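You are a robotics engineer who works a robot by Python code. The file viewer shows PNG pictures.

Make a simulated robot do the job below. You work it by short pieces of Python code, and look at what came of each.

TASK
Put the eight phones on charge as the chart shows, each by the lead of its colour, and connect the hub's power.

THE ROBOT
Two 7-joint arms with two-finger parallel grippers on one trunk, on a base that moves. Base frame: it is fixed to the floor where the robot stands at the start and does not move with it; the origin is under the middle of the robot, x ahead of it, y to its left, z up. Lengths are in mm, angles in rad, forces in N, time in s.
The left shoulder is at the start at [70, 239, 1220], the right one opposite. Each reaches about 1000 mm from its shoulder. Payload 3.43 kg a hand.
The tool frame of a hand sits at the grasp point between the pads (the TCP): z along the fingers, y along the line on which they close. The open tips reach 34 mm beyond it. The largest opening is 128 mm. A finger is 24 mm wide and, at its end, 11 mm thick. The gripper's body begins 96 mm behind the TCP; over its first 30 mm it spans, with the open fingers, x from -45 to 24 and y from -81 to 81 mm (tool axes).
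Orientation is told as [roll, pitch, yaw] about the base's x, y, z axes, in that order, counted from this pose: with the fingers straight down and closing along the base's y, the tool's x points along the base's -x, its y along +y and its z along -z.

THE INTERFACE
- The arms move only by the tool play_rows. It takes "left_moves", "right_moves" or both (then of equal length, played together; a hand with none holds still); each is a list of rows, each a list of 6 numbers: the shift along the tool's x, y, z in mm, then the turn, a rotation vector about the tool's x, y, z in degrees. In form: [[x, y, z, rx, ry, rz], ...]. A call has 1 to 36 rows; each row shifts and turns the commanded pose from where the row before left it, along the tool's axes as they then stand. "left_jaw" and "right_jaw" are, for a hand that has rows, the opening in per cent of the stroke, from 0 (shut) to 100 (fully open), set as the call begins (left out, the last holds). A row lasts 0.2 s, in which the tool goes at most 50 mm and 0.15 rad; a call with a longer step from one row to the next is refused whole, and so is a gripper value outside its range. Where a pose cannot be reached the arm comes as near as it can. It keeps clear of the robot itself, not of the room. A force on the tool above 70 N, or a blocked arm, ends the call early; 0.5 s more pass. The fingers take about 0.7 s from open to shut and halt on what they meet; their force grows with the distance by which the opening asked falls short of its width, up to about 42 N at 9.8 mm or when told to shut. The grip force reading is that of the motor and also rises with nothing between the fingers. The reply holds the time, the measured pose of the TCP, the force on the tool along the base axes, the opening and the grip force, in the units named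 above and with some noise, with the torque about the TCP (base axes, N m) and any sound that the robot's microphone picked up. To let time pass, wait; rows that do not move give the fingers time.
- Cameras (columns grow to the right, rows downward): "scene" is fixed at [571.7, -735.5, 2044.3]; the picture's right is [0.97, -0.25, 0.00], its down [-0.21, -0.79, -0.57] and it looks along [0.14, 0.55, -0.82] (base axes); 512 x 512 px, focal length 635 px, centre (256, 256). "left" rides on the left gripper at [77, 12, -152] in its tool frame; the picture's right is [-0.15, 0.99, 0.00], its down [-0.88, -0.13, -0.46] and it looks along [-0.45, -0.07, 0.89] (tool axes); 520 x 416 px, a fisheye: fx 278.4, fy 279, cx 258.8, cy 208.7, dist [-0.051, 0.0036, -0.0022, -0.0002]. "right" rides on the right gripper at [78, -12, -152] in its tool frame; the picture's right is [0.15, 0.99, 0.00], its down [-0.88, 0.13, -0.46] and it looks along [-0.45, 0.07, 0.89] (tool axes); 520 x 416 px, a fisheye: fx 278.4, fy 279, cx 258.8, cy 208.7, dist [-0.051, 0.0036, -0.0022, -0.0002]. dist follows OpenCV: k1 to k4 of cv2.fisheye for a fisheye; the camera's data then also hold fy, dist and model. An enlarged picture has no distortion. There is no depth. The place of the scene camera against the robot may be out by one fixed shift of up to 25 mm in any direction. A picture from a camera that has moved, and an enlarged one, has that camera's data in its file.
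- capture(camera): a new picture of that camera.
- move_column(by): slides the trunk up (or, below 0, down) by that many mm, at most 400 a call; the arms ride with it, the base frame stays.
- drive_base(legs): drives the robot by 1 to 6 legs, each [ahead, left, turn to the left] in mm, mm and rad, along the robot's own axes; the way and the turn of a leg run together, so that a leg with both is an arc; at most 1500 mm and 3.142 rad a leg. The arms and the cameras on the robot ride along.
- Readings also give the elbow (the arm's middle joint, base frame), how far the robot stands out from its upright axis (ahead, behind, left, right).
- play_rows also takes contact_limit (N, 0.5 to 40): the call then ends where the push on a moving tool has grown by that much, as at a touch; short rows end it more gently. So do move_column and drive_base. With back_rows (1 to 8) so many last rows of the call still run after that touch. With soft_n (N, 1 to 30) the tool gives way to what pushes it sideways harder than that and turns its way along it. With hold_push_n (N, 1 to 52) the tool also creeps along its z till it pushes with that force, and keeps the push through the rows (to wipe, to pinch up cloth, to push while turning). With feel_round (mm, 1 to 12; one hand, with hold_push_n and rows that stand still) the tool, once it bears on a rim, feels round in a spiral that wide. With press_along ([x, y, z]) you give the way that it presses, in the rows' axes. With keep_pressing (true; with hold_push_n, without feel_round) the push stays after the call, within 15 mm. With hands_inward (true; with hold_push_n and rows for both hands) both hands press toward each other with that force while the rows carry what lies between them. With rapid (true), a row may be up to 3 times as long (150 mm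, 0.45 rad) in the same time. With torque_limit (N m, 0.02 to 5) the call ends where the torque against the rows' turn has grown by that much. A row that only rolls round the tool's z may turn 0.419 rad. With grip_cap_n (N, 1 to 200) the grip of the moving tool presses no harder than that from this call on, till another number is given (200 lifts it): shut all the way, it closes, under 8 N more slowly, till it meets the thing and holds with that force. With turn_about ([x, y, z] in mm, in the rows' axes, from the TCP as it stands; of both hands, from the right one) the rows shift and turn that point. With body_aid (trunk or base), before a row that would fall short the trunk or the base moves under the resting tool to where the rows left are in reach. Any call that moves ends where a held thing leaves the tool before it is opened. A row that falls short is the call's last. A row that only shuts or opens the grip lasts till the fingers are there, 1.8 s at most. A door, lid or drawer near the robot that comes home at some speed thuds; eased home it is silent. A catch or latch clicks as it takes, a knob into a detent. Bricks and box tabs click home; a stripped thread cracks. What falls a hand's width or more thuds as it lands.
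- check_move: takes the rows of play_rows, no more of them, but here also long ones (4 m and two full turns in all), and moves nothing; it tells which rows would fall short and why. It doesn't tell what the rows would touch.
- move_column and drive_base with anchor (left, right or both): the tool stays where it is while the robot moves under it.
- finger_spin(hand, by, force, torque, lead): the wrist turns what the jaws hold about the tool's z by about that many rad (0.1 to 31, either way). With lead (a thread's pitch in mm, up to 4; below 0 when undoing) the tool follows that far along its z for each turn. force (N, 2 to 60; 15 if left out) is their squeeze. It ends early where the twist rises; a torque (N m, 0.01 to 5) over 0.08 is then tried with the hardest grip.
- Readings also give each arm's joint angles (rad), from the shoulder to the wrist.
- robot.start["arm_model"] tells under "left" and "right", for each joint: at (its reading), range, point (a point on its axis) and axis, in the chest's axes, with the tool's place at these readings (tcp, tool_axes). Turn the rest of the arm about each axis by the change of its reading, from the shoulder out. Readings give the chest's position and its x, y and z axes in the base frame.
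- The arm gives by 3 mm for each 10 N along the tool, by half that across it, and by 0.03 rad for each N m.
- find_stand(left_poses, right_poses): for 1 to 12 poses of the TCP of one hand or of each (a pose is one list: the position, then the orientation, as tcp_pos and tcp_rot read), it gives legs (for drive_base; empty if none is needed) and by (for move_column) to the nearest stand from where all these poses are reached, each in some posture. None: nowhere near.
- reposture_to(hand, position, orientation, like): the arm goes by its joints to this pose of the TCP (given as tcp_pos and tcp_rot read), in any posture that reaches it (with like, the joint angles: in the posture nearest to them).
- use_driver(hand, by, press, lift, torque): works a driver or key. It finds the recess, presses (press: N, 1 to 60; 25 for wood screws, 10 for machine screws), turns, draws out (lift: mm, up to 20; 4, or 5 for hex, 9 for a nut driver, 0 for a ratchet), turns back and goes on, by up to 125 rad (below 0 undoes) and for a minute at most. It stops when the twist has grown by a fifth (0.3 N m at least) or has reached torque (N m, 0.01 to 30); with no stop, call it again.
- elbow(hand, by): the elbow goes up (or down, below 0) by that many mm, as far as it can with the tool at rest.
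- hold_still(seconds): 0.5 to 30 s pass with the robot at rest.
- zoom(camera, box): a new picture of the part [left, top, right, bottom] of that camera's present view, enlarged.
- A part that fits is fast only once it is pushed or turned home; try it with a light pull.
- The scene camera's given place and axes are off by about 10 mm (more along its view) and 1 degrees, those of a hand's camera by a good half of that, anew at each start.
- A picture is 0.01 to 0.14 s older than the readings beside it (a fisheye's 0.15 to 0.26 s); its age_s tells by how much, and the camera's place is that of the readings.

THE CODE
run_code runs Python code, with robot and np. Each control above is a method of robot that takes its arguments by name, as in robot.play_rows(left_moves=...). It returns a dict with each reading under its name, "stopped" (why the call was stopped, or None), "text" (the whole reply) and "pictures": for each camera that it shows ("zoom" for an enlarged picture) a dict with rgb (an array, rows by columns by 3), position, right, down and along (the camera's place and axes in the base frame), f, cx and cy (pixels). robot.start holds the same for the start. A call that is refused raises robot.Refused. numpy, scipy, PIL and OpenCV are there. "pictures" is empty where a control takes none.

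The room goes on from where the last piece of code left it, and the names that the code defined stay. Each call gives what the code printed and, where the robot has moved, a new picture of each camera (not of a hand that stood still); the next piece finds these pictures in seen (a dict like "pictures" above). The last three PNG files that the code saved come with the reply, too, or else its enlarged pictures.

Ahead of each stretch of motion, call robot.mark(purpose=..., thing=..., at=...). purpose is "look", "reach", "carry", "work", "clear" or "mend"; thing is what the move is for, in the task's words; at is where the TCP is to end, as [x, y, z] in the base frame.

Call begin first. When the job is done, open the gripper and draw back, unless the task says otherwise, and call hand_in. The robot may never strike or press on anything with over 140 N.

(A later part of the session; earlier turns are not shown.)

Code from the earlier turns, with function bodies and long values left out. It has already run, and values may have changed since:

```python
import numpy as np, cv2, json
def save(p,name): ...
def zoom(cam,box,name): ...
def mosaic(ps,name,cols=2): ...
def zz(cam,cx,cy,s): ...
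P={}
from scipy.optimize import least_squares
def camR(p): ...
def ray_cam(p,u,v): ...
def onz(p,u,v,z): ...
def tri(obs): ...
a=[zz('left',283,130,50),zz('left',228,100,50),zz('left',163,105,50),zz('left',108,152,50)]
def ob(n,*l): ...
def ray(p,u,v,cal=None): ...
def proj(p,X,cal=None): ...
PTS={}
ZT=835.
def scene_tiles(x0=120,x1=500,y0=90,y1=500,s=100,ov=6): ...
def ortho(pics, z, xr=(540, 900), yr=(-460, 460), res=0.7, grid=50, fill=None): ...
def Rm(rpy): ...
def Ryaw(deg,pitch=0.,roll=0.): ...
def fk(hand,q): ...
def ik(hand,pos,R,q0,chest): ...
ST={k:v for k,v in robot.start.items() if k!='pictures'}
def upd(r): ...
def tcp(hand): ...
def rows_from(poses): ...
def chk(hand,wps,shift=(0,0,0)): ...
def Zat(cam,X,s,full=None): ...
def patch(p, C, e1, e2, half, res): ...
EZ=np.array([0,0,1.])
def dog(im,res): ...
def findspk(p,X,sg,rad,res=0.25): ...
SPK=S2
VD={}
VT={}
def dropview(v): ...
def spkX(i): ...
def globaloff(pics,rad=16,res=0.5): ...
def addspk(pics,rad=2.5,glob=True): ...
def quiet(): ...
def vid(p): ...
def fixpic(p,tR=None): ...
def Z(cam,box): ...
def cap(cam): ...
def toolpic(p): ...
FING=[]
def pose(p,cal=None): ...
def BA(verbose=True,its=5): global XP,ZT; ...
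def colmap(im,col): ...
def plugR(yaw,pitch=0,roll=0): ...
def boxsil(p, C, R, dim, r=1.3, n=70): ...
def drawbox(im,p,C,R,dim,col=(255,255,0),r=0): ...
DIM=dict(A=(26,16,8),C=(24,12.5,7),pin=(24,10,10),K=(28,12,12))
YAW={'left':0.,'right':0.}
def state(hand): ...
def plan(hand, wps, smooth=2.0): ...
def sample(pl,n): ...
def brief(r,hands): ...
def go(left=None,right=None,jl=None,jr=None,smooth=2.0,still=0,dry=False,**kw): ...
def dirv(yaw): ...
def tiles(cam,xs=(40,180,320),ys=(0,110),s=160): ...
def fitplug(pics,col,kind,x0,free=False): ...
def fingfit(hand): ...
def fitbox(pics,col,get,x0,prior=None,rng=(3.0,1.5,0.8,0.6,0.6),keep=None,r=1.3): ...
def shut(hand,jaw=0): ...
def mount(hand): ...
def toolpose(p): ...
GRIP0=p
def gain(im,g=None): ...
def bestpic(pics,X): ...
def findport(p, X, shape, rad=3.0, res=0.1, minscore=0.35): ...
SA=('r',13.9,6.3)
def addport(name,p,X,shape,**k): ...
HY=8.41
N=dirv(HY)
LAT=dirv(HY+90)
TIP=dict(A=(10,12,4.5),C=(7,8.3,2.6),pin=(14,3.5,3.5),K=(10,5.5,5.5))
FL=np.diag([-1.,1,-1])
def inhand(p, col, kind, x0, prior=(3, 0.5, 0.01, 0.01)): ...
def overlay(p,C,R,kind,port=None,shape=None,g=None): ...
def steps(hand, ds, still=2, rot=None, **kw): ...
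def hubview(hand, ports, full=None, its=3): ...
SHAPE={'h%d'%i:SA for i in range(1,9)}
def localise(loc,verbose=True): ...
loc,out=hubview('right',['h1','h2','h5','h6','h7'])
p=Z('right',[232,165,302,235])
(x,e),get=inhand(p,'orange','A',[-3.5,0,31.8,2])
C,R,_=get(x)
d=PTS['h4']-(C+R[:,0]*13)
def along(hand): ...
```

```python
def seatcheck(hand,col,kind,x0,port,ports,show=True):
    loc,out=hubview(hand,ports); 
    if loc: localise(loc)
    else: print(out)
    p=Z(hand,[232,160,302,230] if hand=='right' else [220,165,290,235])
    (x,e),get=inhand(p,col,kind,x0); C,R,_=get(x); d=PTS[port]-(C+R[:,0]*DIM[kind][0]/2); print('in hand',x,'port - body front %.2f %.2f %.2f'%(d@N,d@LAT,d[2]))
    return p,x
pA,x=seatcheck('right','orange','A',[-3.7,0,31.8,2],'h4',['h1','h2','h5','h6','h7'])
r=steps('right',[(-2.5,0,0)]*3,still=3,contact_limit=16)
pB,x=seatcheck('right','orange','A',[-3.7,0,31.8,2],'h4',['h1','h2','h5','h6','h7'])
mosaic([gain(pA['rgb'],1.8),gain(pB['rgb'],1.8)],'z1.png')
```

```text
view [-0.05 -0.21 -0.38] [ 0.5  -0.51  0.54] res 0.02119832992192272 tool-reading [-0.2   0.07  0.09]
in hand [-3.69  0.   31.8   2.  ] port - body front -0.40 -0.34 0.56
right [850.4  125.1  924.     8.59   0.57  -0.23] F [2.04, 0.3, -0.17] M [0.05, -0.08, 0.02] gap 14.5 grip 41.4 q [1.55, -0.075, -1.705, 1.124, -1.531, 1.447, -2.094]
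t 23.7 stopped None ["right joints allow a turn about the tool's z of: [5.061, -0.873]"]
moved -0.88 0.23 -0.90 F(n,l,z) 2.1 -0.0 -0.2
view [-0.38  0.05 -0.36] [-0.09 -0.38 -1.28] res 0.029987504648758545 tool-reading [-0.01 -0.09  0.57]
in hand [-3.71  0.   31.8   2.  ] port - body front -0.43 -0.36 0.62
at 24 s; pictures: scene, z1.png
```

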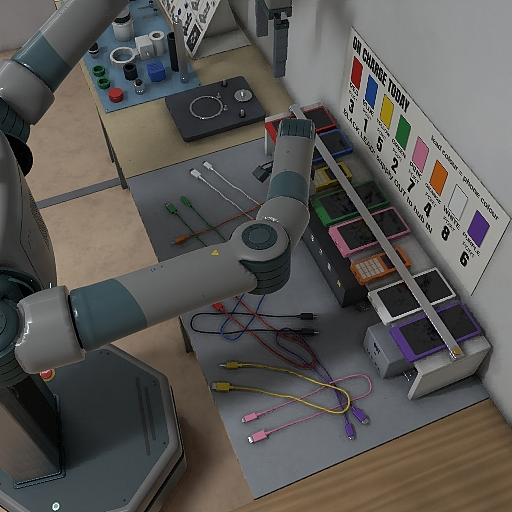

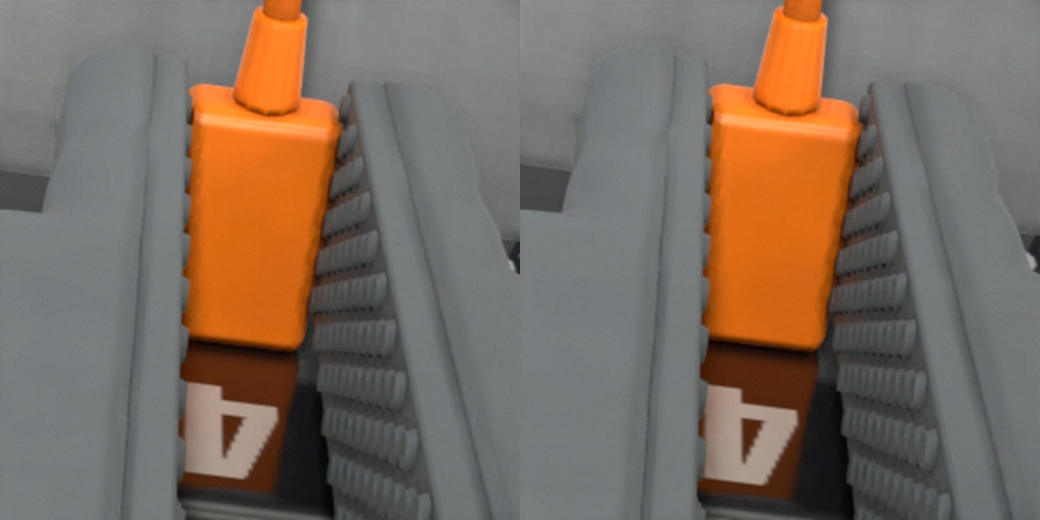

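```python
def locate(col,kind,x0,cams=('scene',),free=False,show=None):
    X=[x0[0],x0[1],ZT+4]; pics=[Zat(cm,X,60 if cm=='scene' else 80) for cm in cams]
    x,e,bx=fitplug(pics,col,kind,x0,free); print(col,kind,x,'z-rest %.2f'%(x[3]-ZT-DIM[kind][2]/2),'err %.2f'%e)
    if show:
        ims=[]
        for q in pics:
            im=gain(q['rgb']).copy(); drawbox(im,q,*bx); u,v=proj(q,bx[0]).astype(int); im=np.pad(im,((170,170),(170,170),(0,0))); ims.append(im[v:v+340,u:u+340])
        mosaic(ims,show,len(ims))
    return x
OFF=dict(A=3.5,C=4.5,pin=4.5,K=2.5)
def grasp_at(x,kind): return np.array([x[0],x[1],ZT+35])-OFF[kind]*dirv(x[2])
xg=locate('green','A',[586,259.5,114.8])
g=grasp_at(xg,'A')
def release(hand,gap):
    r=upd(robot.play_rows(**{hand+'_moves':[[0]*6]*2,hand+'_jaw':gap/1.28})); return r
robot.mark(purpose='clear',thing='orange lead, hub plug',at=[490,-450,1080])
t=tcp('right')[0]; r=release('right',28); print(r['right_finger_gap'])
robot.mark(purpose='reach',thing='green lead, hub plug',at=g.round().tolist())
PARKR=([490,-450,1080],0)
tl=tcp('left')[0]
r=go(right=[(t-N*18+[0,0,45],HY,25),(t-N*90+[0,-30,110],HY),PARKR],left=[(tl+[-60,10,-10],15,14),(g+[10,0,120],xg[2]-10),(g+[0,0,50],xg[2])],jl=34,still=2)
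```

```text
green A [586.25 259.66 112.81 854.77   0.25  -0.09] z-rest -0.00 err 0.22
27.5
22 rows: right hand would fall short: row 16, 17 (row 16: joint 4 at its end (1 is at the shoulder); short by 33.0 mm and 0.017 rad; another posture of the arm reaches the last pose; with body_aid the robot looks for a place from which the rows are in reach)
Traceback (most recent call last):
  File "code36", line 22, in <module>
    r=go(right=[(t-N*18+[0,0,45],HY,25),(t-N*90+[0,-30,110],HY),PARKR],left=[(tl+[-60,10,-10],15,14),(g+[10,0,120],xg[2]-10),(g+[0,0,50],xg[2])],jl=34,still=2)
  File "code20", line 35, in go
    assert 'every row is in reach' in t
           ^^^^^^^^^^^^^^^^^^^^^^^^^^^^
AssertionError
at 25 s; pictures: scene, right, 187_zoom.png
```

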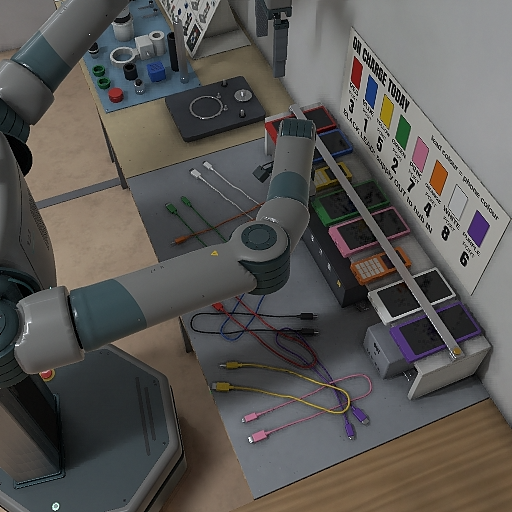

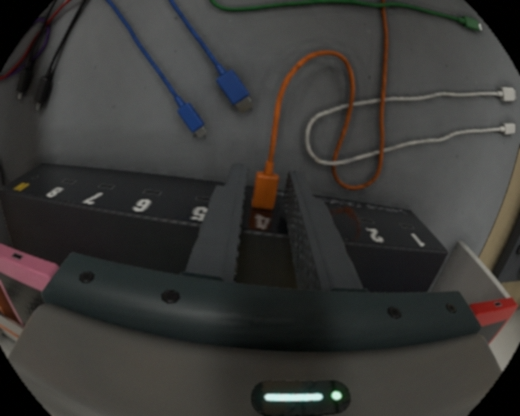

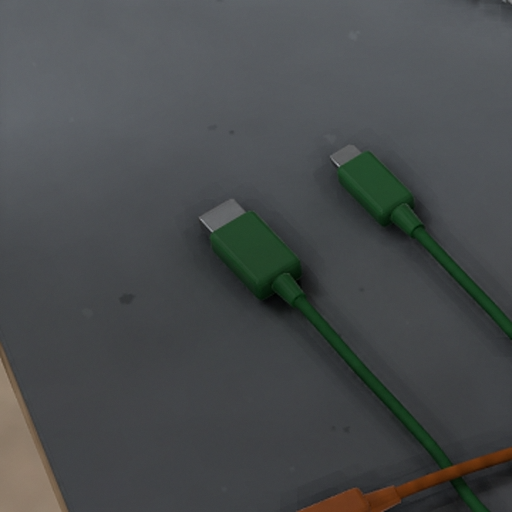

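```python
PARKR=([530,-510,1070],0)
r=go(right=[(t-N*18+[0,0,45],HY,25),(t-N*90+[0,-30,110],HY),PARKR],left=[(tl+[-60,10,-10],15,14),(g+[10,0,120],xg[2]-10),(g+[0,0,50],xg[2])],jl=34,still=2)
```

```text
left [585.9  255.3  936.6  112.64  -0.34   0.  ] F [0.08, 0.07, 0.08] M [-0.01, 0.02, -0.01] gap 34.5 grip 0.0 q [1.798, 0.97, -2.023, 2.492, -1.705, 1.314, 0.335]
right [ 529.1  -509.8  1068.2     0.06   -0.11    0.  ] F [0.13, 0.19, 0.1] M [0.01, -0.02, 0.05] gap 27.5 grip 0.1 q [1.82, 1.71, -1.497, 2.299, -1.382, 1.829, -2.531]
t 30.1 stopped None ["left joints allow a turn about the tool's z of: [3.316, -2.618]", "right joints allow a turn about the tool's z of: [5.411, -0.349]"]
at 30 s; pictures: scene, right, left
```

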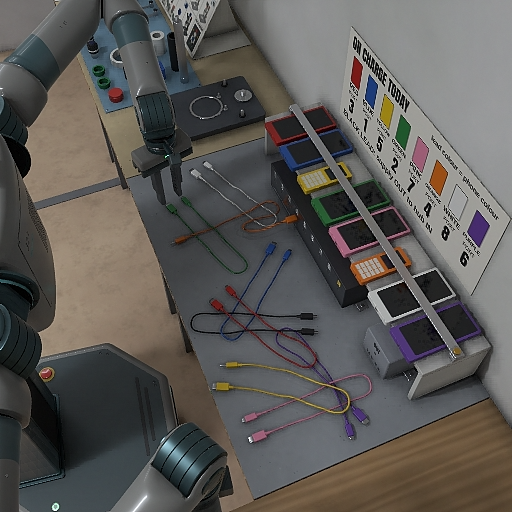

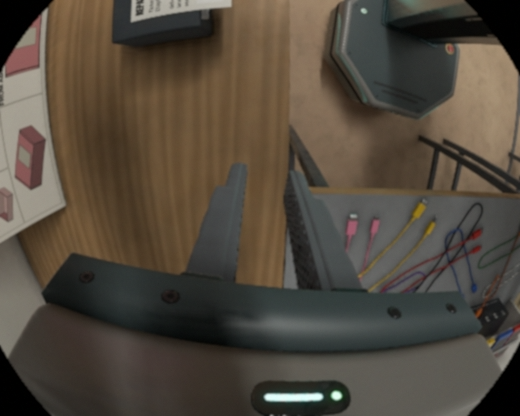

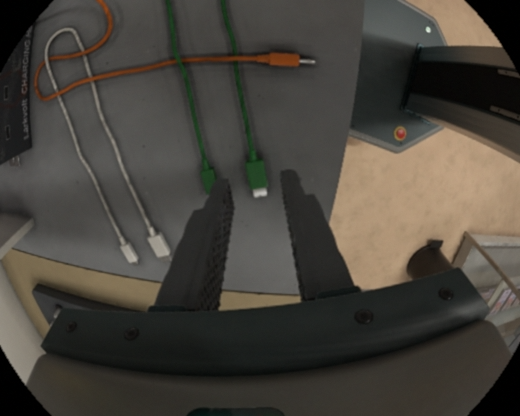

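```python
TL2=tiles('left',xs=(30,130,230),ys=(0,130)); print(addspk(TL2,2.5))
f1=Z('left',[195,165,255,225]); f2=Z('left',[260,155,320,215]); mosaic([gain(f1['rgb']),gain(f2['rgb'])],'m1.png')
```

```text
(16, array([-1. ,  0.5,  0. ]), 9.5, array([0.13, 0.13, 0.  ]))
at 30 s; pictures: m1.png
```

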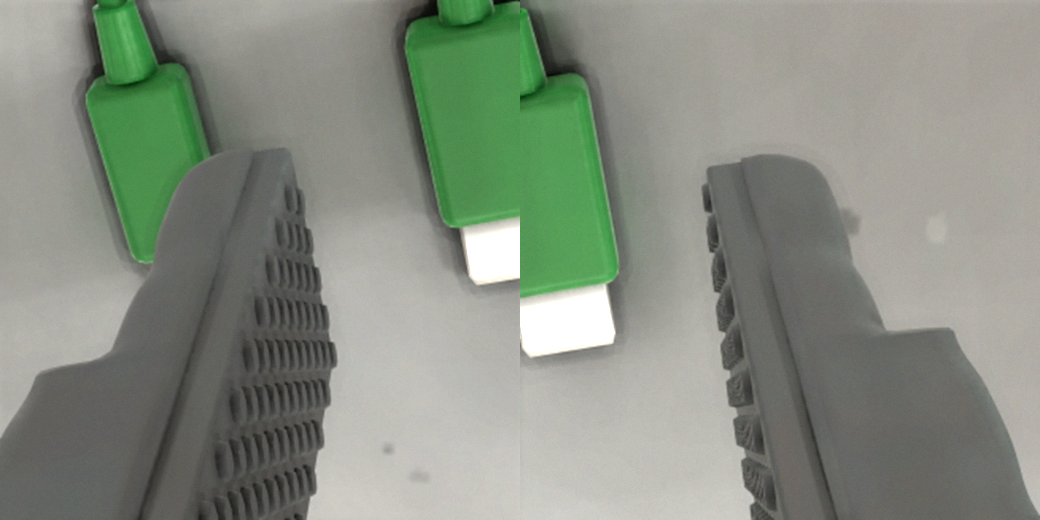

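```python
FING.append(('left',1,-1,34.5/2,ray_cam(f1,289,148))); FING.append(('left',1,1,34.5/2,ray_cam(f2,187,168)))
BA(1); print(fingfit('left'),mount('left')[0])
def relocal(hand,s=(110,190,270)):
    # localise the present hand view by the mat's specks
    pics=tiles(hand,xs=(100,260),ys=(10,130)); off,sc=globaloff(pics,rad=10); loc=[]
    if sc<5 or np.linalg.norm(off)>4: off=np.zeros(3)
    for i,q in enumerate(SPK):
        X=spkX(i)
        for p in pics:
            o,R=pose(p)
            if (X-o)@R[:,2]<50: continue
            u,v=proj(p,X)
            if not(0<u<520 and 0<v<520): continue
            Y=findspk(p,X+off,q['sg'],2.0)
            if Y is not None: loc.append((p,X,ray_cam(p,*proj(p,Y)),i,None)); break
    print('specks',len(loc),end=' ')
    if len(loc)>=3: localise(loc)
    return pics
xg=locate('green','A',[586,259.5,114.8],('left','scene'),True)
def descend(hand,x,kind,dz=0,yaw=None):
    p=cap(hand); t,R=toolpose(p); e=t-tcp(hand)[0]; e[2]*=0.5
    g=grasp_at(x,kind)-e+[0,0,dz]; y=x[2]+360*np.round((YAW[hand]-x[2])/360)
    r=go(**{hand:[(g,y,20)]})
    if r['stopped'] or abs(r[hand+'_force'][2])>6: print('NOT SHUT'); return r
    return shut(hand)
r=descend('left',xg,'A')
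G={}
def gripped(hand,col,kind,xt,show='z1.png'):
    relocal(hand); p=Z(hand,[232,155,302,225] if hand=='right' else [222,155,292,225]); t,R=toolpose(p)
    z=(R.T@(np.array([t[0],t[1],xt[3]])-t))[2]
    pt=xt[4]-np.degrees(np.arcsin(R[2,0]))
    (x,e),get=inhand(p,col,kind,[-OFF[kind],0,z,pt],prior=(3,0.5,0.01,0.01)); print('in hand',x,'err %.2f'%e)
    G[hand]=dict(col=col,kind=kind,x=x,pic=p)
    if show: save(overlay(p,*get(x)[:2],kind),show)
    return x
TIP['A']=(9,12,4.5)
x=gripped('left','green','A',xg)
```

```text
scene [-14.22   8.14 -38.33] [ 0.11 -0.47 -0.08] sd [1.16 1.   1.09] [0.03 0.04 0.05]
left [ 0.84 -0.53  5.94] [0.45 0.16 0.08] sd [0.22 0.32 0.64] [0.06 0.06 0.06]
right [-3.97  3.38  2.9 ] [ 0.08 -0.21  0.24] sd [0.16 0.31 0.62] [0.05 0.04 0.05]
ZT 850.71 +-0.69 rms 0.08 XP [ 0.    0.    0.    1.15 11.67 33.61] fing 0.43 bad []
(array([  74.  ,   12.05, -144.45,    0.66,   11.43]), np.float64(0.16847095927647615)) [  74.88   12.1  -146.77]
green A [586.07 259.73 113.69 854.92   3.42  -5.53] z-rest 0.22 err 0.14
left [586.8  257.5  885.2  114.02   0.11   0.17] F [-1.0, -0.3, 0.0] M [0.0, 0.0, 0.03] gap 34.5 grip 0.1 q [1.695, 0.96, -2.084, 2.457, -1.854, 1.257, 0.372]
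t 31.6 stopped None ["left joints allow a turn about the tool's z of: [3.491, -2.618]"]
left [586.4  257.2  885.5  113.9    0.29  -0.17] F [-0.08, 0.08, 0.25] M [0.01, -0.01, 0.01] gap 14.7 grip 42.0 q [1.693, 0.962, -2.082, 2.464, -1.864, 1.257, 0.379]
t 32.5 stopped None ["left joints allow a turn about the tool's z of: [3.491, -2.618]"]
specks 9 view [ 0.17 -0.14 -0.01] [-0.35 -0.04 -1.14] res 0.08698259567637878 tool-reading [ 0.3  -0.27 -0.28]
in hand [-3.25 -0.   30.29  3.15] err 0.02
at 33 s; pictures: scene, left, z1.png
```

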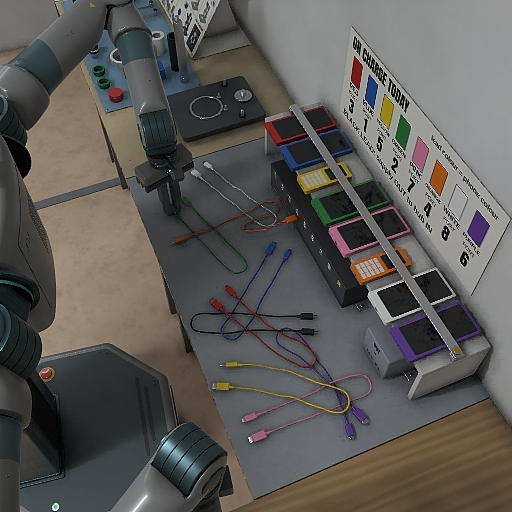

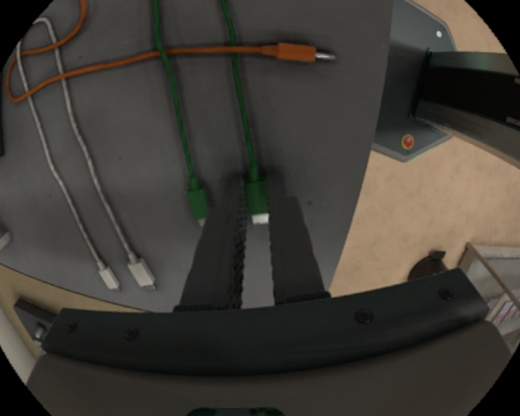

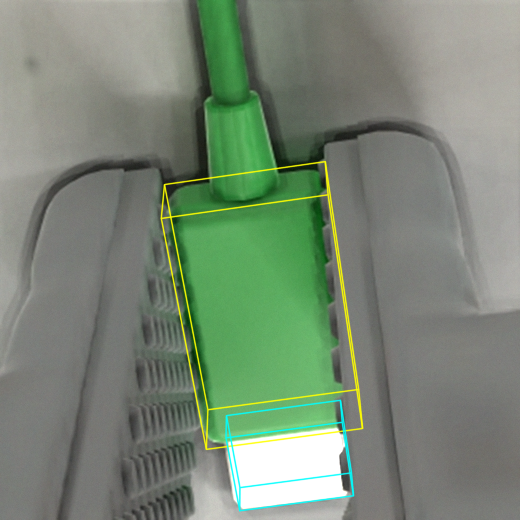

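```python
G['left']['x'][2]+=0.2; G['left']['x'][3]=0
def pre_pose(hand,port,gap=10):
    g=G[hand]; k=g['kind']; x=g['x']
    return PTS[port]-N*(-x[0]+DIM[k][0]/2+TIP[k][0]+gap)+EZ*(x[2]+np.radians(x[3])*(DIM[k][0]/2+TIP[k][0]))
tg=pre_pose('left','h2'); t=tcp('left')[0]
robot.mark(purpose='carry',thing='green lead to hub port 2',at=(tg+N*19).round().tolist())
r=go(left=[(t+[8,-12,42],108,25),(tg-N*45+[0,0,14],18),(tg,HY,18)],still=2)
def tipin(hand,p):
    g=G[hand]; (x,e),get=inhand(p,g['col'],g['kind'],g['x']); C,R,_=get(x); return x,C,R,C+R[:,0]*(DIM[g['kind']][0]/2+TIP[g['kind']][0])
def aim(hand,port,ports,scene=True):
    loc,out=hubview(hand,ports); print(out)
    if loc: localise(loc)
    p=Z(hand,[232,165,312,245] if hand=='right' else [220,168,300,248]); x,C,R,tip=tipin(hand,p); d=PTS[port]-tip; d=np.array([d@N,d@LAT,d[2]])
    print('in hand',x,'port-tip',d,'axis yaw/pitch %.2f %.2f'%(np.degrees(np.arctan2(R[1,0],R[0,0]))-HY,-np.degrees(np.arcsin(R[2,0]))))
    ims=[overlay(p,C,R,G[hand]['kind'],PTS[port],SHAPE[port])]
    if scene:
        q=Zat('scene',tip,40); ims.append(overlay(q,C,R,G[hand]['kind'],PTS[port],SHAPE[port]))
    mosaic(ims,'z1.png',len(ims)); return d
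d=aim('left','h2',['h1','h3','h5','h6'])
```

```text
left [819.2  203.1  923.7    8.31  -0.06  -0.06] F [-0.04, -0.37, -0.58] M [-0.01, 0.02, 0.0] gap 14.7 grip 41.9 q [1.726, 0.634, -1.958, 1.73, -1.491, 1.258, -1.937]
t 36.8 stopped None ["left joints allow a turn about the tool's z of: [1.047, -5.061]"]
[('h1', 0.96), ('h3', 0.13), ('h5', 0.97), ('h6', 0.97)]
view [0.2  0.04 0.8 ] [-0.03  1.21 -3.07] res 0.029503990924567347 tool-reading [ 0.64  0.18 -1.11]
in hand [-3.27 -0.   30.49  0.  ] port-tip [9.35 1.73 0.54] axis yaw/pitch 0.19 -0.02
at 37 s; pictures: scene, left, z1.png
```

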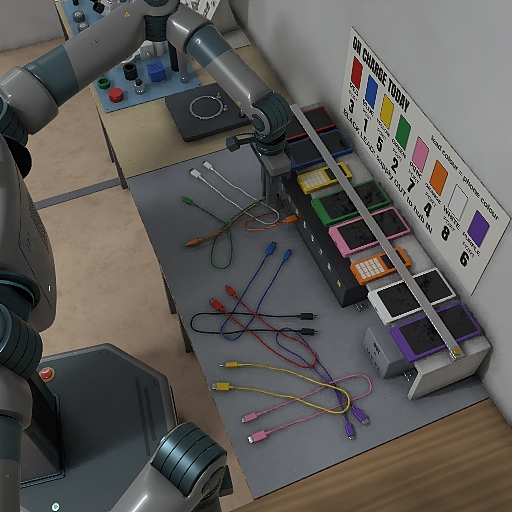

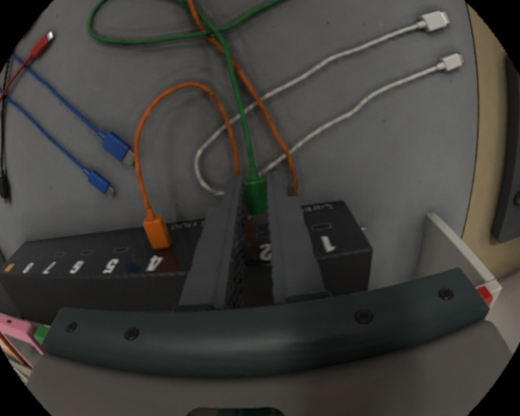

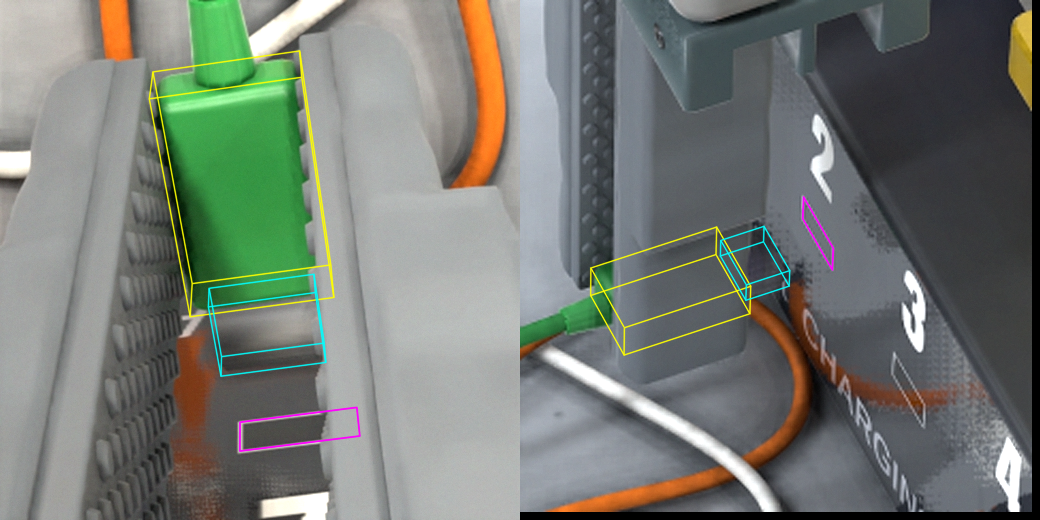

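```python
def insert(hand,d,force=15,inn=3,rows=8,thing='',pull=True,rot=None):
    k=G[hand]['kind']; t0=tcp(hand)[0]; full=d[0]+TIP[k][0]
    robot.mark(purpose='work',thing=thing,at=(t0+N*full).round().tolist())
    a_=d[0]-1.5; n=int(np.ceil((inn+1.5)/1.8))
    ds=[(a_*.25,d[1]*.5,d[2]*.5),(a_*.4,d[1]*.5,d[2]*.5),(a_*.35,0,0)]+[((inn+1.5)/n,0,0)]*n
    r=steps(hand,ds,still=0,contact_limit=9,rot=rot)
    if r['stopped']: print('STOPPED EARLY, travel',(tcp(hand)[0]-t0)@N,'of',full); return r
    r=steps(hand,[],still=rows,hold_push_n=force,press_along=along(hand)); tr=(tcp(hand)[0]-t0)@N
    print('travel %.2f of %.2f'%(tr,full)); snap='snap' in r['text']
    if snap and pull: r=lightpull(hand)
    return r
STIFF=1.7
def lightpull(hand,f=2.5):
    F=np.array(ST[hand+'_mean force'])@N; b=(f-F)/STIFF
    return steps(hand,[(-b/3,0,0)]*3,still=3)
d[2]=0.2
r=insert('left',d,thing='green lead into hub port 2')
p,x=seatcheck('left','green','A',G['left']['x'],'h2',['h1','h5','h6']); save(gain(p['rgb']),'z1.png')
```

```text
left [830.6  207.1  923.6    8.19   0.11   0.  ] F [-3.4, 0.1, 0.6] M [-0.03, 0.12, 0.0] gap 14.7 grip 41.7 q [1.719, 0.625, -1.953, 1.684, -1.48, 1.265, -1.976]
t 38.4 stopped None ["left joints allow a turn about the tool's z of: [0.873, -5.061]"]
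moved 11.86 2.29 -0.10 F(n,l,z) -3.3 0.6 0.6
left [838.1  207.5  923.7    8.37   0.46   0.17] F [-7.9, -0.35, 2.27] M [0.04, 0.2, 0.02] gap 14.7 grip 41.7 q [1.712, 0.614, -1.948, 1.648, -1.466, 1.274, -2.002]
t 40.5 stopped None ["left joints allow a turn about the tool's z of: [0.873, -5.061]", 'heard: snap']
moved 7.48 -0.70 0.10 F(n,l,z) -7.9 0.8 2.3
travel 19.34 of 18.35
left [837.5  207.5  922.7    8.37  -0.52   0.06] F [5.58, 1.46, 0.94] M [0.03, -0.23, 0.05] gap 14.7 grip 42.2 q [1.717, 0.625, -1.95, 1.677, -1.491, 1.262, -1.974]
t 41.8 stopped None ["left joints allow a turn about the tool's z of: [0.873, -5.061]"]
moved -0.59 0.09 -1.00 F(n,l,z) 5.7 0.6 0.9
view [-0.02 -0.17 -0.08] [ 0.32 -0.2  -0.69] res 0.010725001687319491 tool-reading [-0.17 -0.09 -0.23]
in hand [-3.18 -0.   30.49  0.  ] port - body front 0.26 0.23 0.52
at 42 s; pictures: scene, left, z1.png
```

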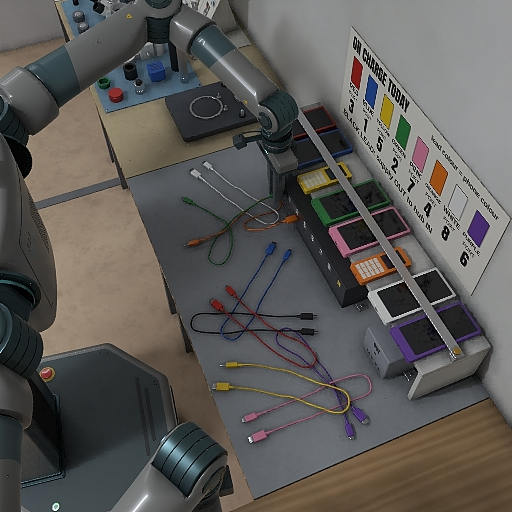

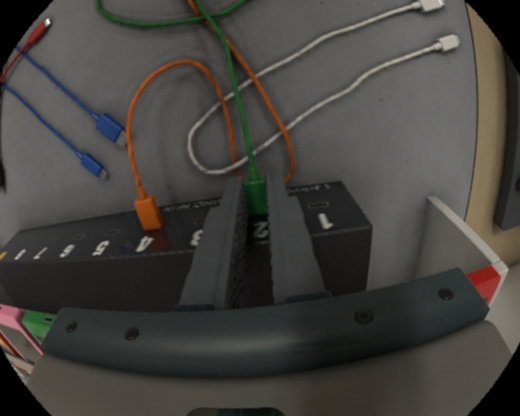

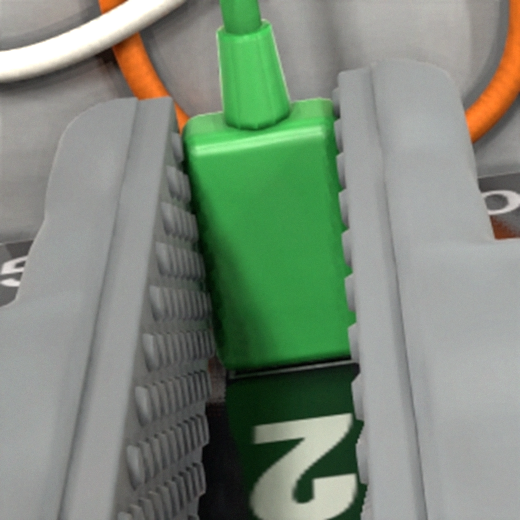

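```python
r=steps('left',[(1.8,0,0)]*2,still=2)
p2,x=seatcheck('left','green','A',G['left']['x'],'h2',['h1','h5','h6']); save(gain(p2['rgb'])[250:450,130:430].repeat(2,0).repeat(2,1),'z1.png')
```

```text
left [837.7  207.6  922.8    8.31  -0.17  -0.06] F [0.26, -0.06, 1.65] M [0.0, -0.1, -0.03] gap 14.7 grip 42.1 q [1.714, 0.621, -1.948, 1.665, -1.482, 1.267, -1.99]
t 42.7 stopped None ["left joints allow a turn about the tool's z of: [0.873, -5.061]"]
moved 0.21 0.07 0.10 F(n,l,z) 0.2 -0.1 1.6
view [ 0.02 -0.15 -0.13] [ 0.3  -0.44  0.49] res 0.028773584818154063 tool-reading [-0.24 -0.06 -0.21]
in hand [-3.2  -0.   30.49  0.  ] port - body front 0.28 0.20 0.50
at 43 s; pictures: scene, z1.png
```

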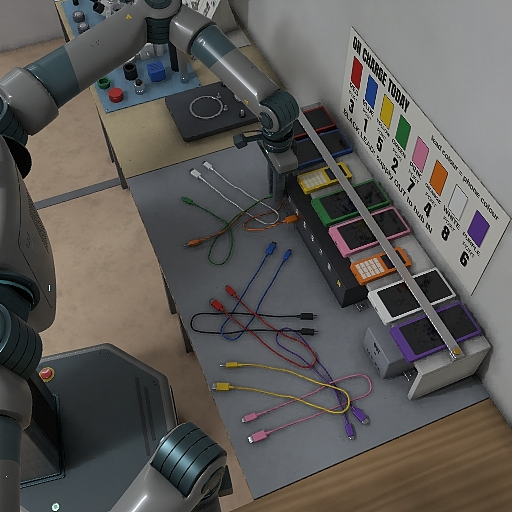

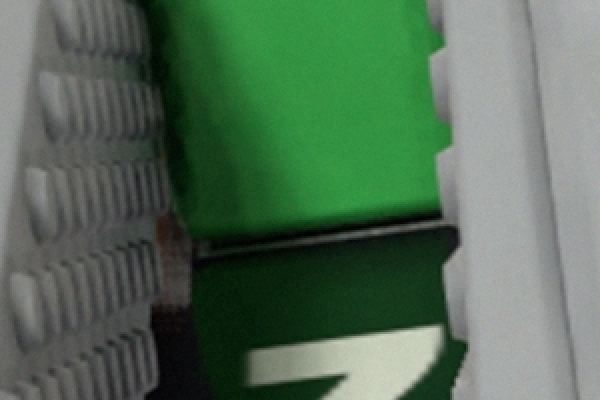

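```python
r=steps('left',[(2.5,0,0)]*3,still=4)
p2,x=seatcheck('left','green','A',G['left']['x'],'h2',['h1','h5','h6']); save(gain(p2['rgb'])[250:450,130:430].repeat(2,0).repeat(2,1),'z1.png')
```

```text
left [838.4  207.5  923.8    8.25   1.2    0.06] F [-16.72, -1.56, 4.19] M [-0.01, 0.46, 0.06] gap 14.7 grip 42.2 q [1.707, 0.611, -1.943, 1.627, -1.452, 1.283, -2.023]
t 44.2 stopped None ["left joints allow a turn about the tool's z of: [0.873, -5.061]"]
moved 0.68 -0.20 1.00 F(n,l,z) -16.8 0.9 4.2
view [0.25 0.12 0.57] [-0.15  1.01  0.61] res 0.035236961026953395 tool-reading [ 0.41  0.17 -0.71]
in hand [-3.11 -0.   30.49  0.  ] port - body front -0.30 0.16 0.35
at 44 s; pictures: scene, z1.png
```

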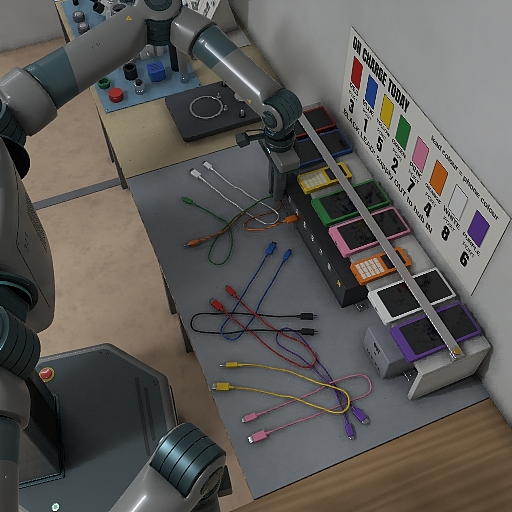

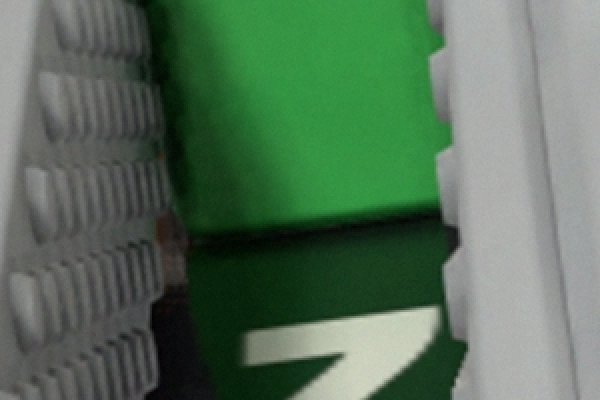

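```python
STF={'left':2.25,'right':1.75}
def lightpull(hand,f=1.5):
    F=np.array(ST[hand+'_mean force'])@N; b=(f-F)/STF[hand]
    return steps(hand,[(-b/3,0,0)]*3,still=3)
r=lightpull('left')
p2,x=seatcheck('left','green','A',G['left']['x'],'h2',['h1','h5','h6'])
xr=locate('red','A',[637,-35,120],free=False)
def leave(hand,gap=None,name=''):
    # opens the fingers a little; gives the first waypoints, up and back
    t=tcp(hand)[0]; robot.mark(purpose='clear',thing=name,at=(t-N*20+[0,0,55]).round().tolist())
    r=release(hand,gap or DIM[G[hand]['kind']][1]+12); print('gap',r[hand+'_finger_gap'])
    return [(t-N*18+[0,0,48],HY,25)]
w=leave('left',name='green lead, hub plug'); g=grasp_at(xr,'A')
robot.mark(purpose='reach',thing='red lead, hub plug',at=g.round().tolist())
r=go(left=w+[(w[0][0]-N*60+[0,-30,15],HY+12),(g+[0,0,75],xr[2]-8),(g+[0,0,45],xr[2])],jl=32,still=2)
```

```text
left [837.6  208.3  923.4    8.42   0.     0.17] F [-1.36, 1.31, 2.27] M [0.08, 0.0, 0.05] gap 14.7 grip 42.1 q [1.712, 0.62, -1.944, 1.662, -1.482, 1.272, -1.988]
t 45.5 stopped None ["left joints allow a turn about the tool's z of: [0.873, -5.061]"]
moved -0.67 0.91 -0.40 F(n,l,z) -1.2 1.5 2.3
view [-0.17  0.1   0.57] [-0.13  0.    0.56] res 0.02398022434262259 tool-reading [ 0.64 -0.75 -0.77]
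in hand [-3.05 -0.   30.49  0.  ] port - body front -0.28 0.16 0.49
red A [636.69 -38.75 121.17 854.71   0.02  -0.03] z-rest -0.00 err 0.14
gap 28.4
left [639.1  -42.5  930.7  121.18  -0.4    0.06] F [-0.29, -0.12, 0.22] M [0.0, -0.02, 0.03] gap 32.0 grip 0.0 q [1.808, 0.127, -1.962, 2.037, -1.51, 1.15, 0.822]
t 50.6 stopped None ["left joints allow a turn about the tool's z of: [3.84, -2.094]"]
at 51 s; pictures: scene, left, 254_zoom.png, 255_zoom.png, 257_zoom.png
```

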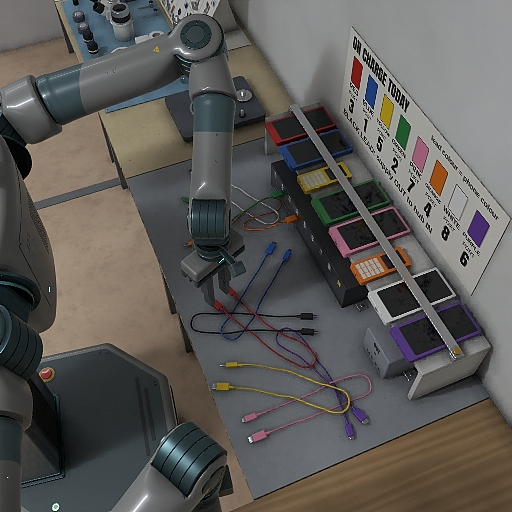

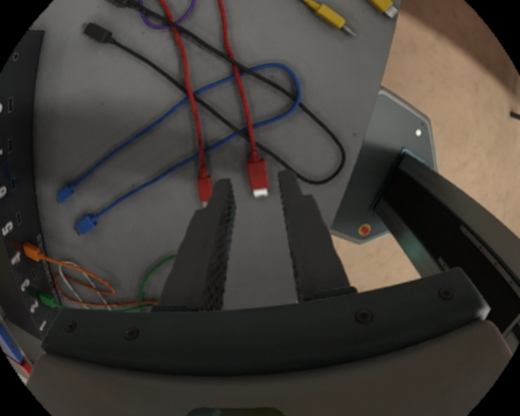

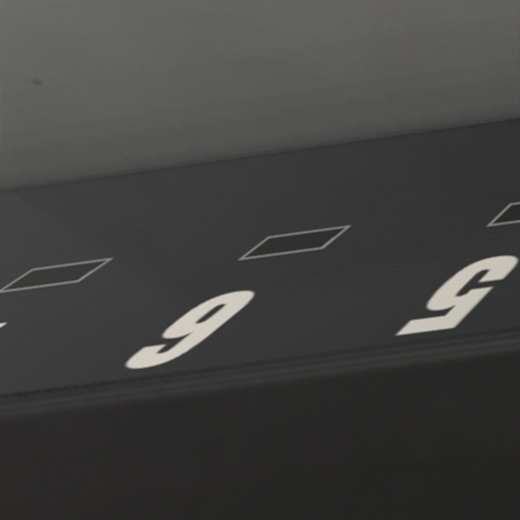

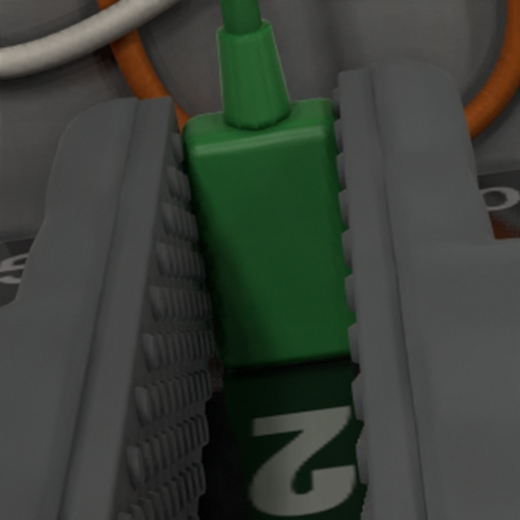

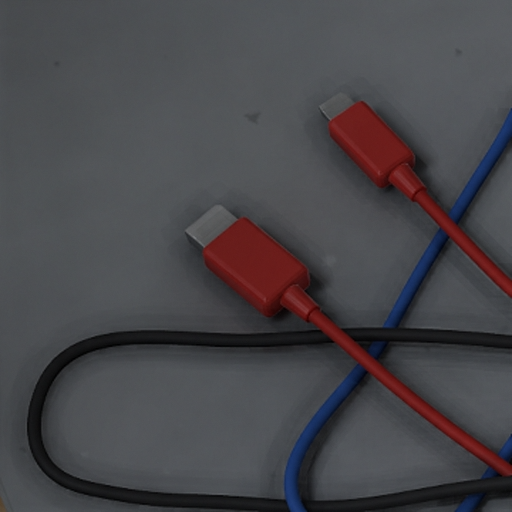

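```python
def calibdims(pics,col,x0,dim,r):
    get=lambda x:(np.array([x[0],x[1],ZT+dim[2]/2+x[6]]),plugR(x[2]),x[3:6])
    return fitbox(pics,col,get,[*x0,*dim,0],prior=[9,9,20,2,2,2,0.3],r=r)
gp=[q for q in TL2 if np.abs(proj(q,np.array([586,259.7,855.]))-260).max()<215]
for r_ in (1.0,1.5,2.0):
    print(r_,calibdims(gp+[P['green'],a[1]],'green',[586,259.7,114],DIM['A'],r_))
relocal('left')
pl=Zat('left',[636.7,-38.7,855],70); ps=Zat('scene',[636.7,-38.7,855],45)
x,e,bx=fitplug([pl,ps,P['red'],a[3]],'red','A',[636.7,-38.7,121.2],True); print(x,e)
mosaic([overlay(pl,*bx[:2],'A'),overlay(ps,*bx[:2],'A')],'z1.png')
```

```text
1.0 (array([585.98, 259.71, 114.7 ,  25.09,  15.39,   7.92,   0.33]), 0.06904291100853238)
1.5 (array([585.99, 259.68, 114.76,  25.29,  15.47,   8.42,   0.33]), 0.07119080387784887)
2.0 (array([586.02, 259.62, 114.87,  25.51,  15.54,   8.95,   0.32]), 0.07377027533876361)
specks 8 view [ 0.99  1.36 -0.42] [ 1.37 -3.33  3.33] res 0.09201534639427678 tool-reading [-0.66  0.58  0.63]
[636.12 -38.79 120.07 855.48   8.49  -3.49] 0.13563560810232386
at 51 s; pictures: z1.png
```

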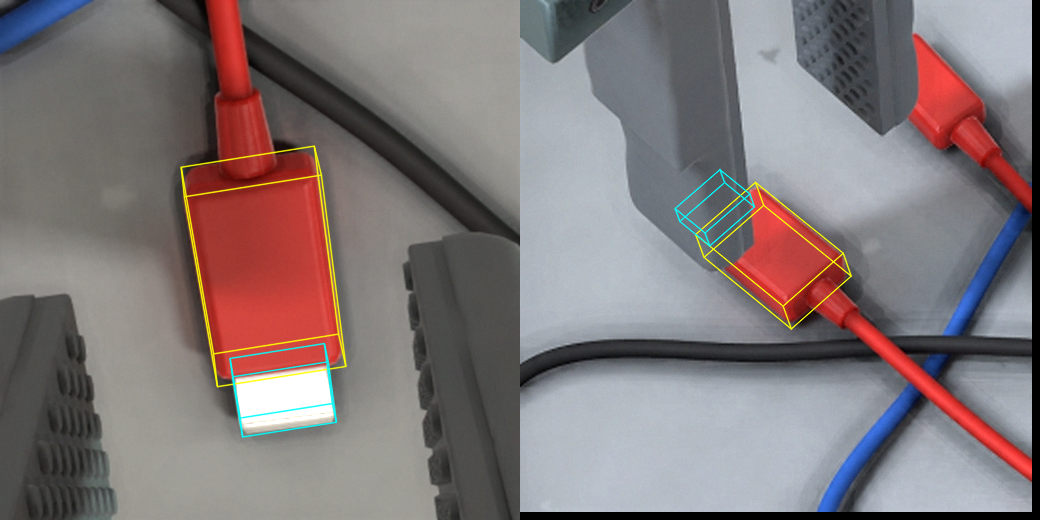

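```python
def edim(kind,col): 
    d=np.array(DIM[kind],float); return d-([0.8,0.55,0.2] if col not in('white','black') else [0,0,0])
def fitplug(pics,col,kind,x0,free=False):
    dim=edim(kind,col); z0=ZT+DIM[kind][2]/2+0.2
    get=lambda x:(np.array([x[0],x[1],x[3]]),plugR(x[2],x[4],x[5]),dim)
    x,e=fitbox(pics,col,get,[*x0[:3],z0,0,0],prior=[9,9,20]+([3,5,15] if free else [0.05,0.5,0.5]),r=1.0)
    return x,e,(get(x)[0],get(x)[1],DIM[kind])
x,e,bx=fitplug([pl,P['red'],a[3]],'red','A',[636.7,-38.7,121.2],True); print(x,e)
print(fitplug(gp+[P['green'],a[1]],'green','A',[586,259.7,114],True)[:2])
RELIEF=10
def axisview(p,C,R,kind,res=0.12):
    # the plane through the plug's axis that faces the camera, with marks at the model's ends
    o=pose(p)[0]; ax=R[:,0]; e2=np.cross(ax,o-C); e2/=np.linalg.norm(e2)
    im=gain(patch(p,C,ax,e2,(30,12),res)[0]).copy(); w=im.shape[1]//2;h=im.shape[0]//2
    for s in (-DIM[kind][0]/2-RELIEF,DIM[kind][0]/2+TIP[kind][0]):
        u=int(round(w+s/res)); cv2.line(im,(u,0),(u,h-25),(255,255,0),1); cv2.line(im,(u,h+25),(u,2*h),(255,255,0),1)
    cv2.line(im,(0,h),(25,h),(255,255,0),1);cv2.line(im,(2*w-25,h),(2*w,h),(255,255,0),1)
    return im
xf,e,bf=fitplug(gp+[P['green'],a[1]],'green','A',[586,259.7,114],False)
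mosaic([axisview(q,*bx[:2],'A') for q in (pl,P['red'],a[3])]+[axisview(q,*bf[:2],'A') for q in (gp[0],P['green'],a[1])],'z1.png',3)
```

```text
[636.27 -39.02 120.77 855.97   4.47  -0.26] 0.05877886410517584
(array([585.98, 259.68, 114.58, 855.1 ,   0.48,  -0.95]), 0.07132929527693031)
at 51 s; pictures: z1.png
```

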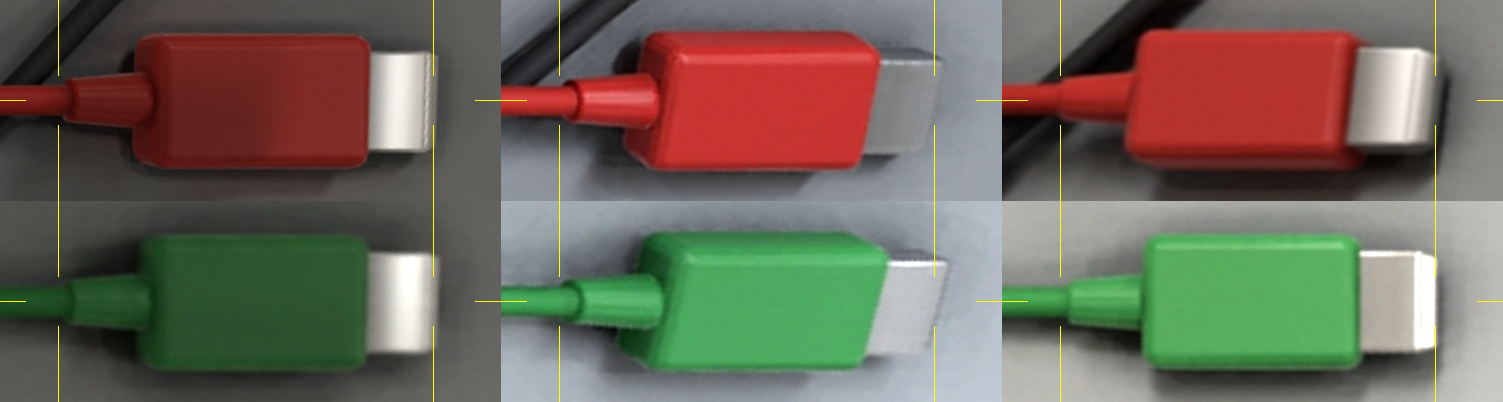

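```python
def descend(hand,x,kind,dz=0,jaw=None,off=None):
    p=cap(hand); t,R=toolpose(p); e=t-tcp(hand)[0]; e[2]*=0.5
    g=np.array([x[0],x[1],ZT+35+dz])-(OFF[kind] if off is None else off)*dirv(x[2])-e; y=x[2]+360*np.round((YAW[hand]-x[2])/360)
    r=go(**{hand:[(g,y,20)],'j'+hand[0]:jaw})
    if r['stopped'] or abs(r[hand+'_force'][2])>6: print('NOT SHUT'); return r
    return shut(hand)
def inhand(p,col,kind,x0,prior=(3,0.5,0.01,0.01)):
    t,R=toolpose(p); dim=edim(kind,col)
    get=lambda x:(t+R@x[:3],R@FL@plugR(0,x[3]),dim)
    sgn=1 if p['cam']=='right' else -1
    keep=lambda S,d:(np.abs(S[:,0])>0.99)&(S[:,1]*sgn>-0.1)&(np.abs(S[:,1])<0.95)
    return fitbox([p],col,get,x0,prior=prior,keep=keep,rng=(2,1,0.6,0.6),r=1.0),get
def gripped(hand,col,kind,xt,show='z1.png',off=None):
    relocal(hand); p=Z(hand,[225,145,305,225] if hand=='right' else [217,150,297,230]); t,R=toolpose(p)
    z=(R.T@(np.array([t[0],t[1],xt[3]-0.2])-t))[2]
    pt=xt[4]-np.degrees(np.arcsin(R[2,0]))
    (x,e),get=inhand(p,col,kind,[-(OFF[kind] if off is None else off),0,z,pt]); print('in hand',x,'err %.2f'%e)
    G[hand]=dict(col=col,kind=kind,x=x,pic=p)
    if show: save(axisview(p,*get(x)[:2],kind),show)
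    return x
RELIEF=9
xr=x.copy(); xr[4]=4.8
r=descend('left',xr,'A',jaw=26)
x=gripped('left','red','A',xr)
```

```text
left [638.3  -43.3  888.1  120.72   0.46  -0.17] F [0.9, 0.7, 2.8] M [-0.07, 0.03, -0.03] gap 25.7 grip 0.0 q [1.744, 0.108, -2.026, 2.023, -1.614, 1.101, 0.853]
t 52.0 stopped None ["left joints allow a turn about the tool's z of: [3.84, -2.094]"]
left [637.8  -43.5  887.9  120.61   0.63   0.06] F [-1.61, -0.47, 4.46] M [-0.1, 0.08, -0.02] gap 14.8 grip 41.8 q [1.742, 0.11, -2.025, 2.023, -1.613, 1.1, 0.848]
t 53.0 stopped None ["left joints allow a turn about the tool's z of: [3.84, -2.094]"]
specks 3 view [-0.01  0.55  1.02] [-1.83  0.77 -0.26] res 0.027298751971137847 tool-reading [-0.35  1.04 -1.09]
in hand [-4.1   0.   31.03  4.44] err 0.07
at 53 s; pictures: scene, left, z1.png
```

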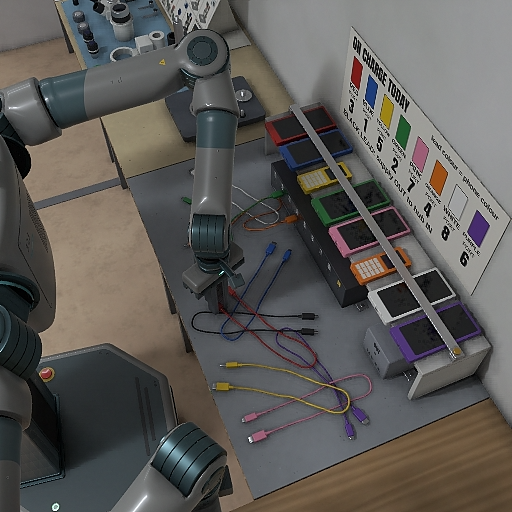

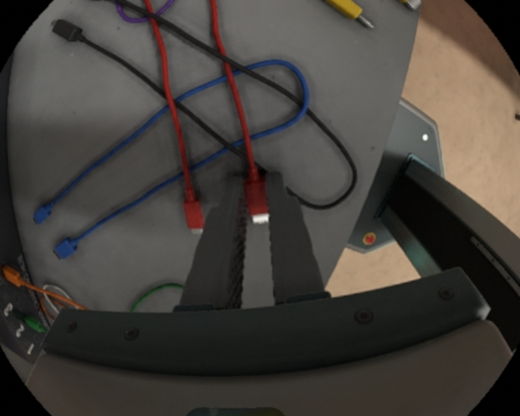

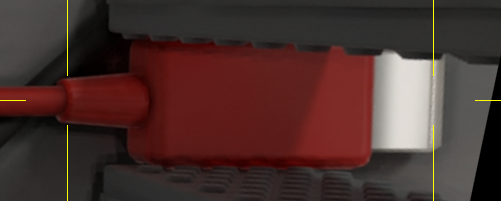

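```python
def tv(p,col,kind,x):
    t,R=toolpose(p); return axisview(p,t+R@x[:3],R@FL@plugR(0,x[3]),kind,0.08)
xa=inhand(p2,'green','A',[-3.05,0,30.49,0])[0][0]
ims=[tv(p2,'green','A',xa),tv(GRIP0,'orange','A',inhand(GRIP0,'orange','A',[-3.8,0,31.4,1])[0][0])]
for pt,z in ((4.5,31.0),(9,30.0)):
    xx=inhand(G['left']['pic'],'red','A',[-4,0,z,pt])[0][0]; print(xx); ims.append(tv(G['left']['pic'],'red','A',xx))
mosaic(ims,'z1.png',2)
save(gain(Z('left',[200,130,320,250])['rgb']),'z2.png')
```

```text
[-4.12  0.   31.    4.5 ]
[-4.01  0.   30.    9.  ]
at 53 s; pictures: z1.png, z2.png
```

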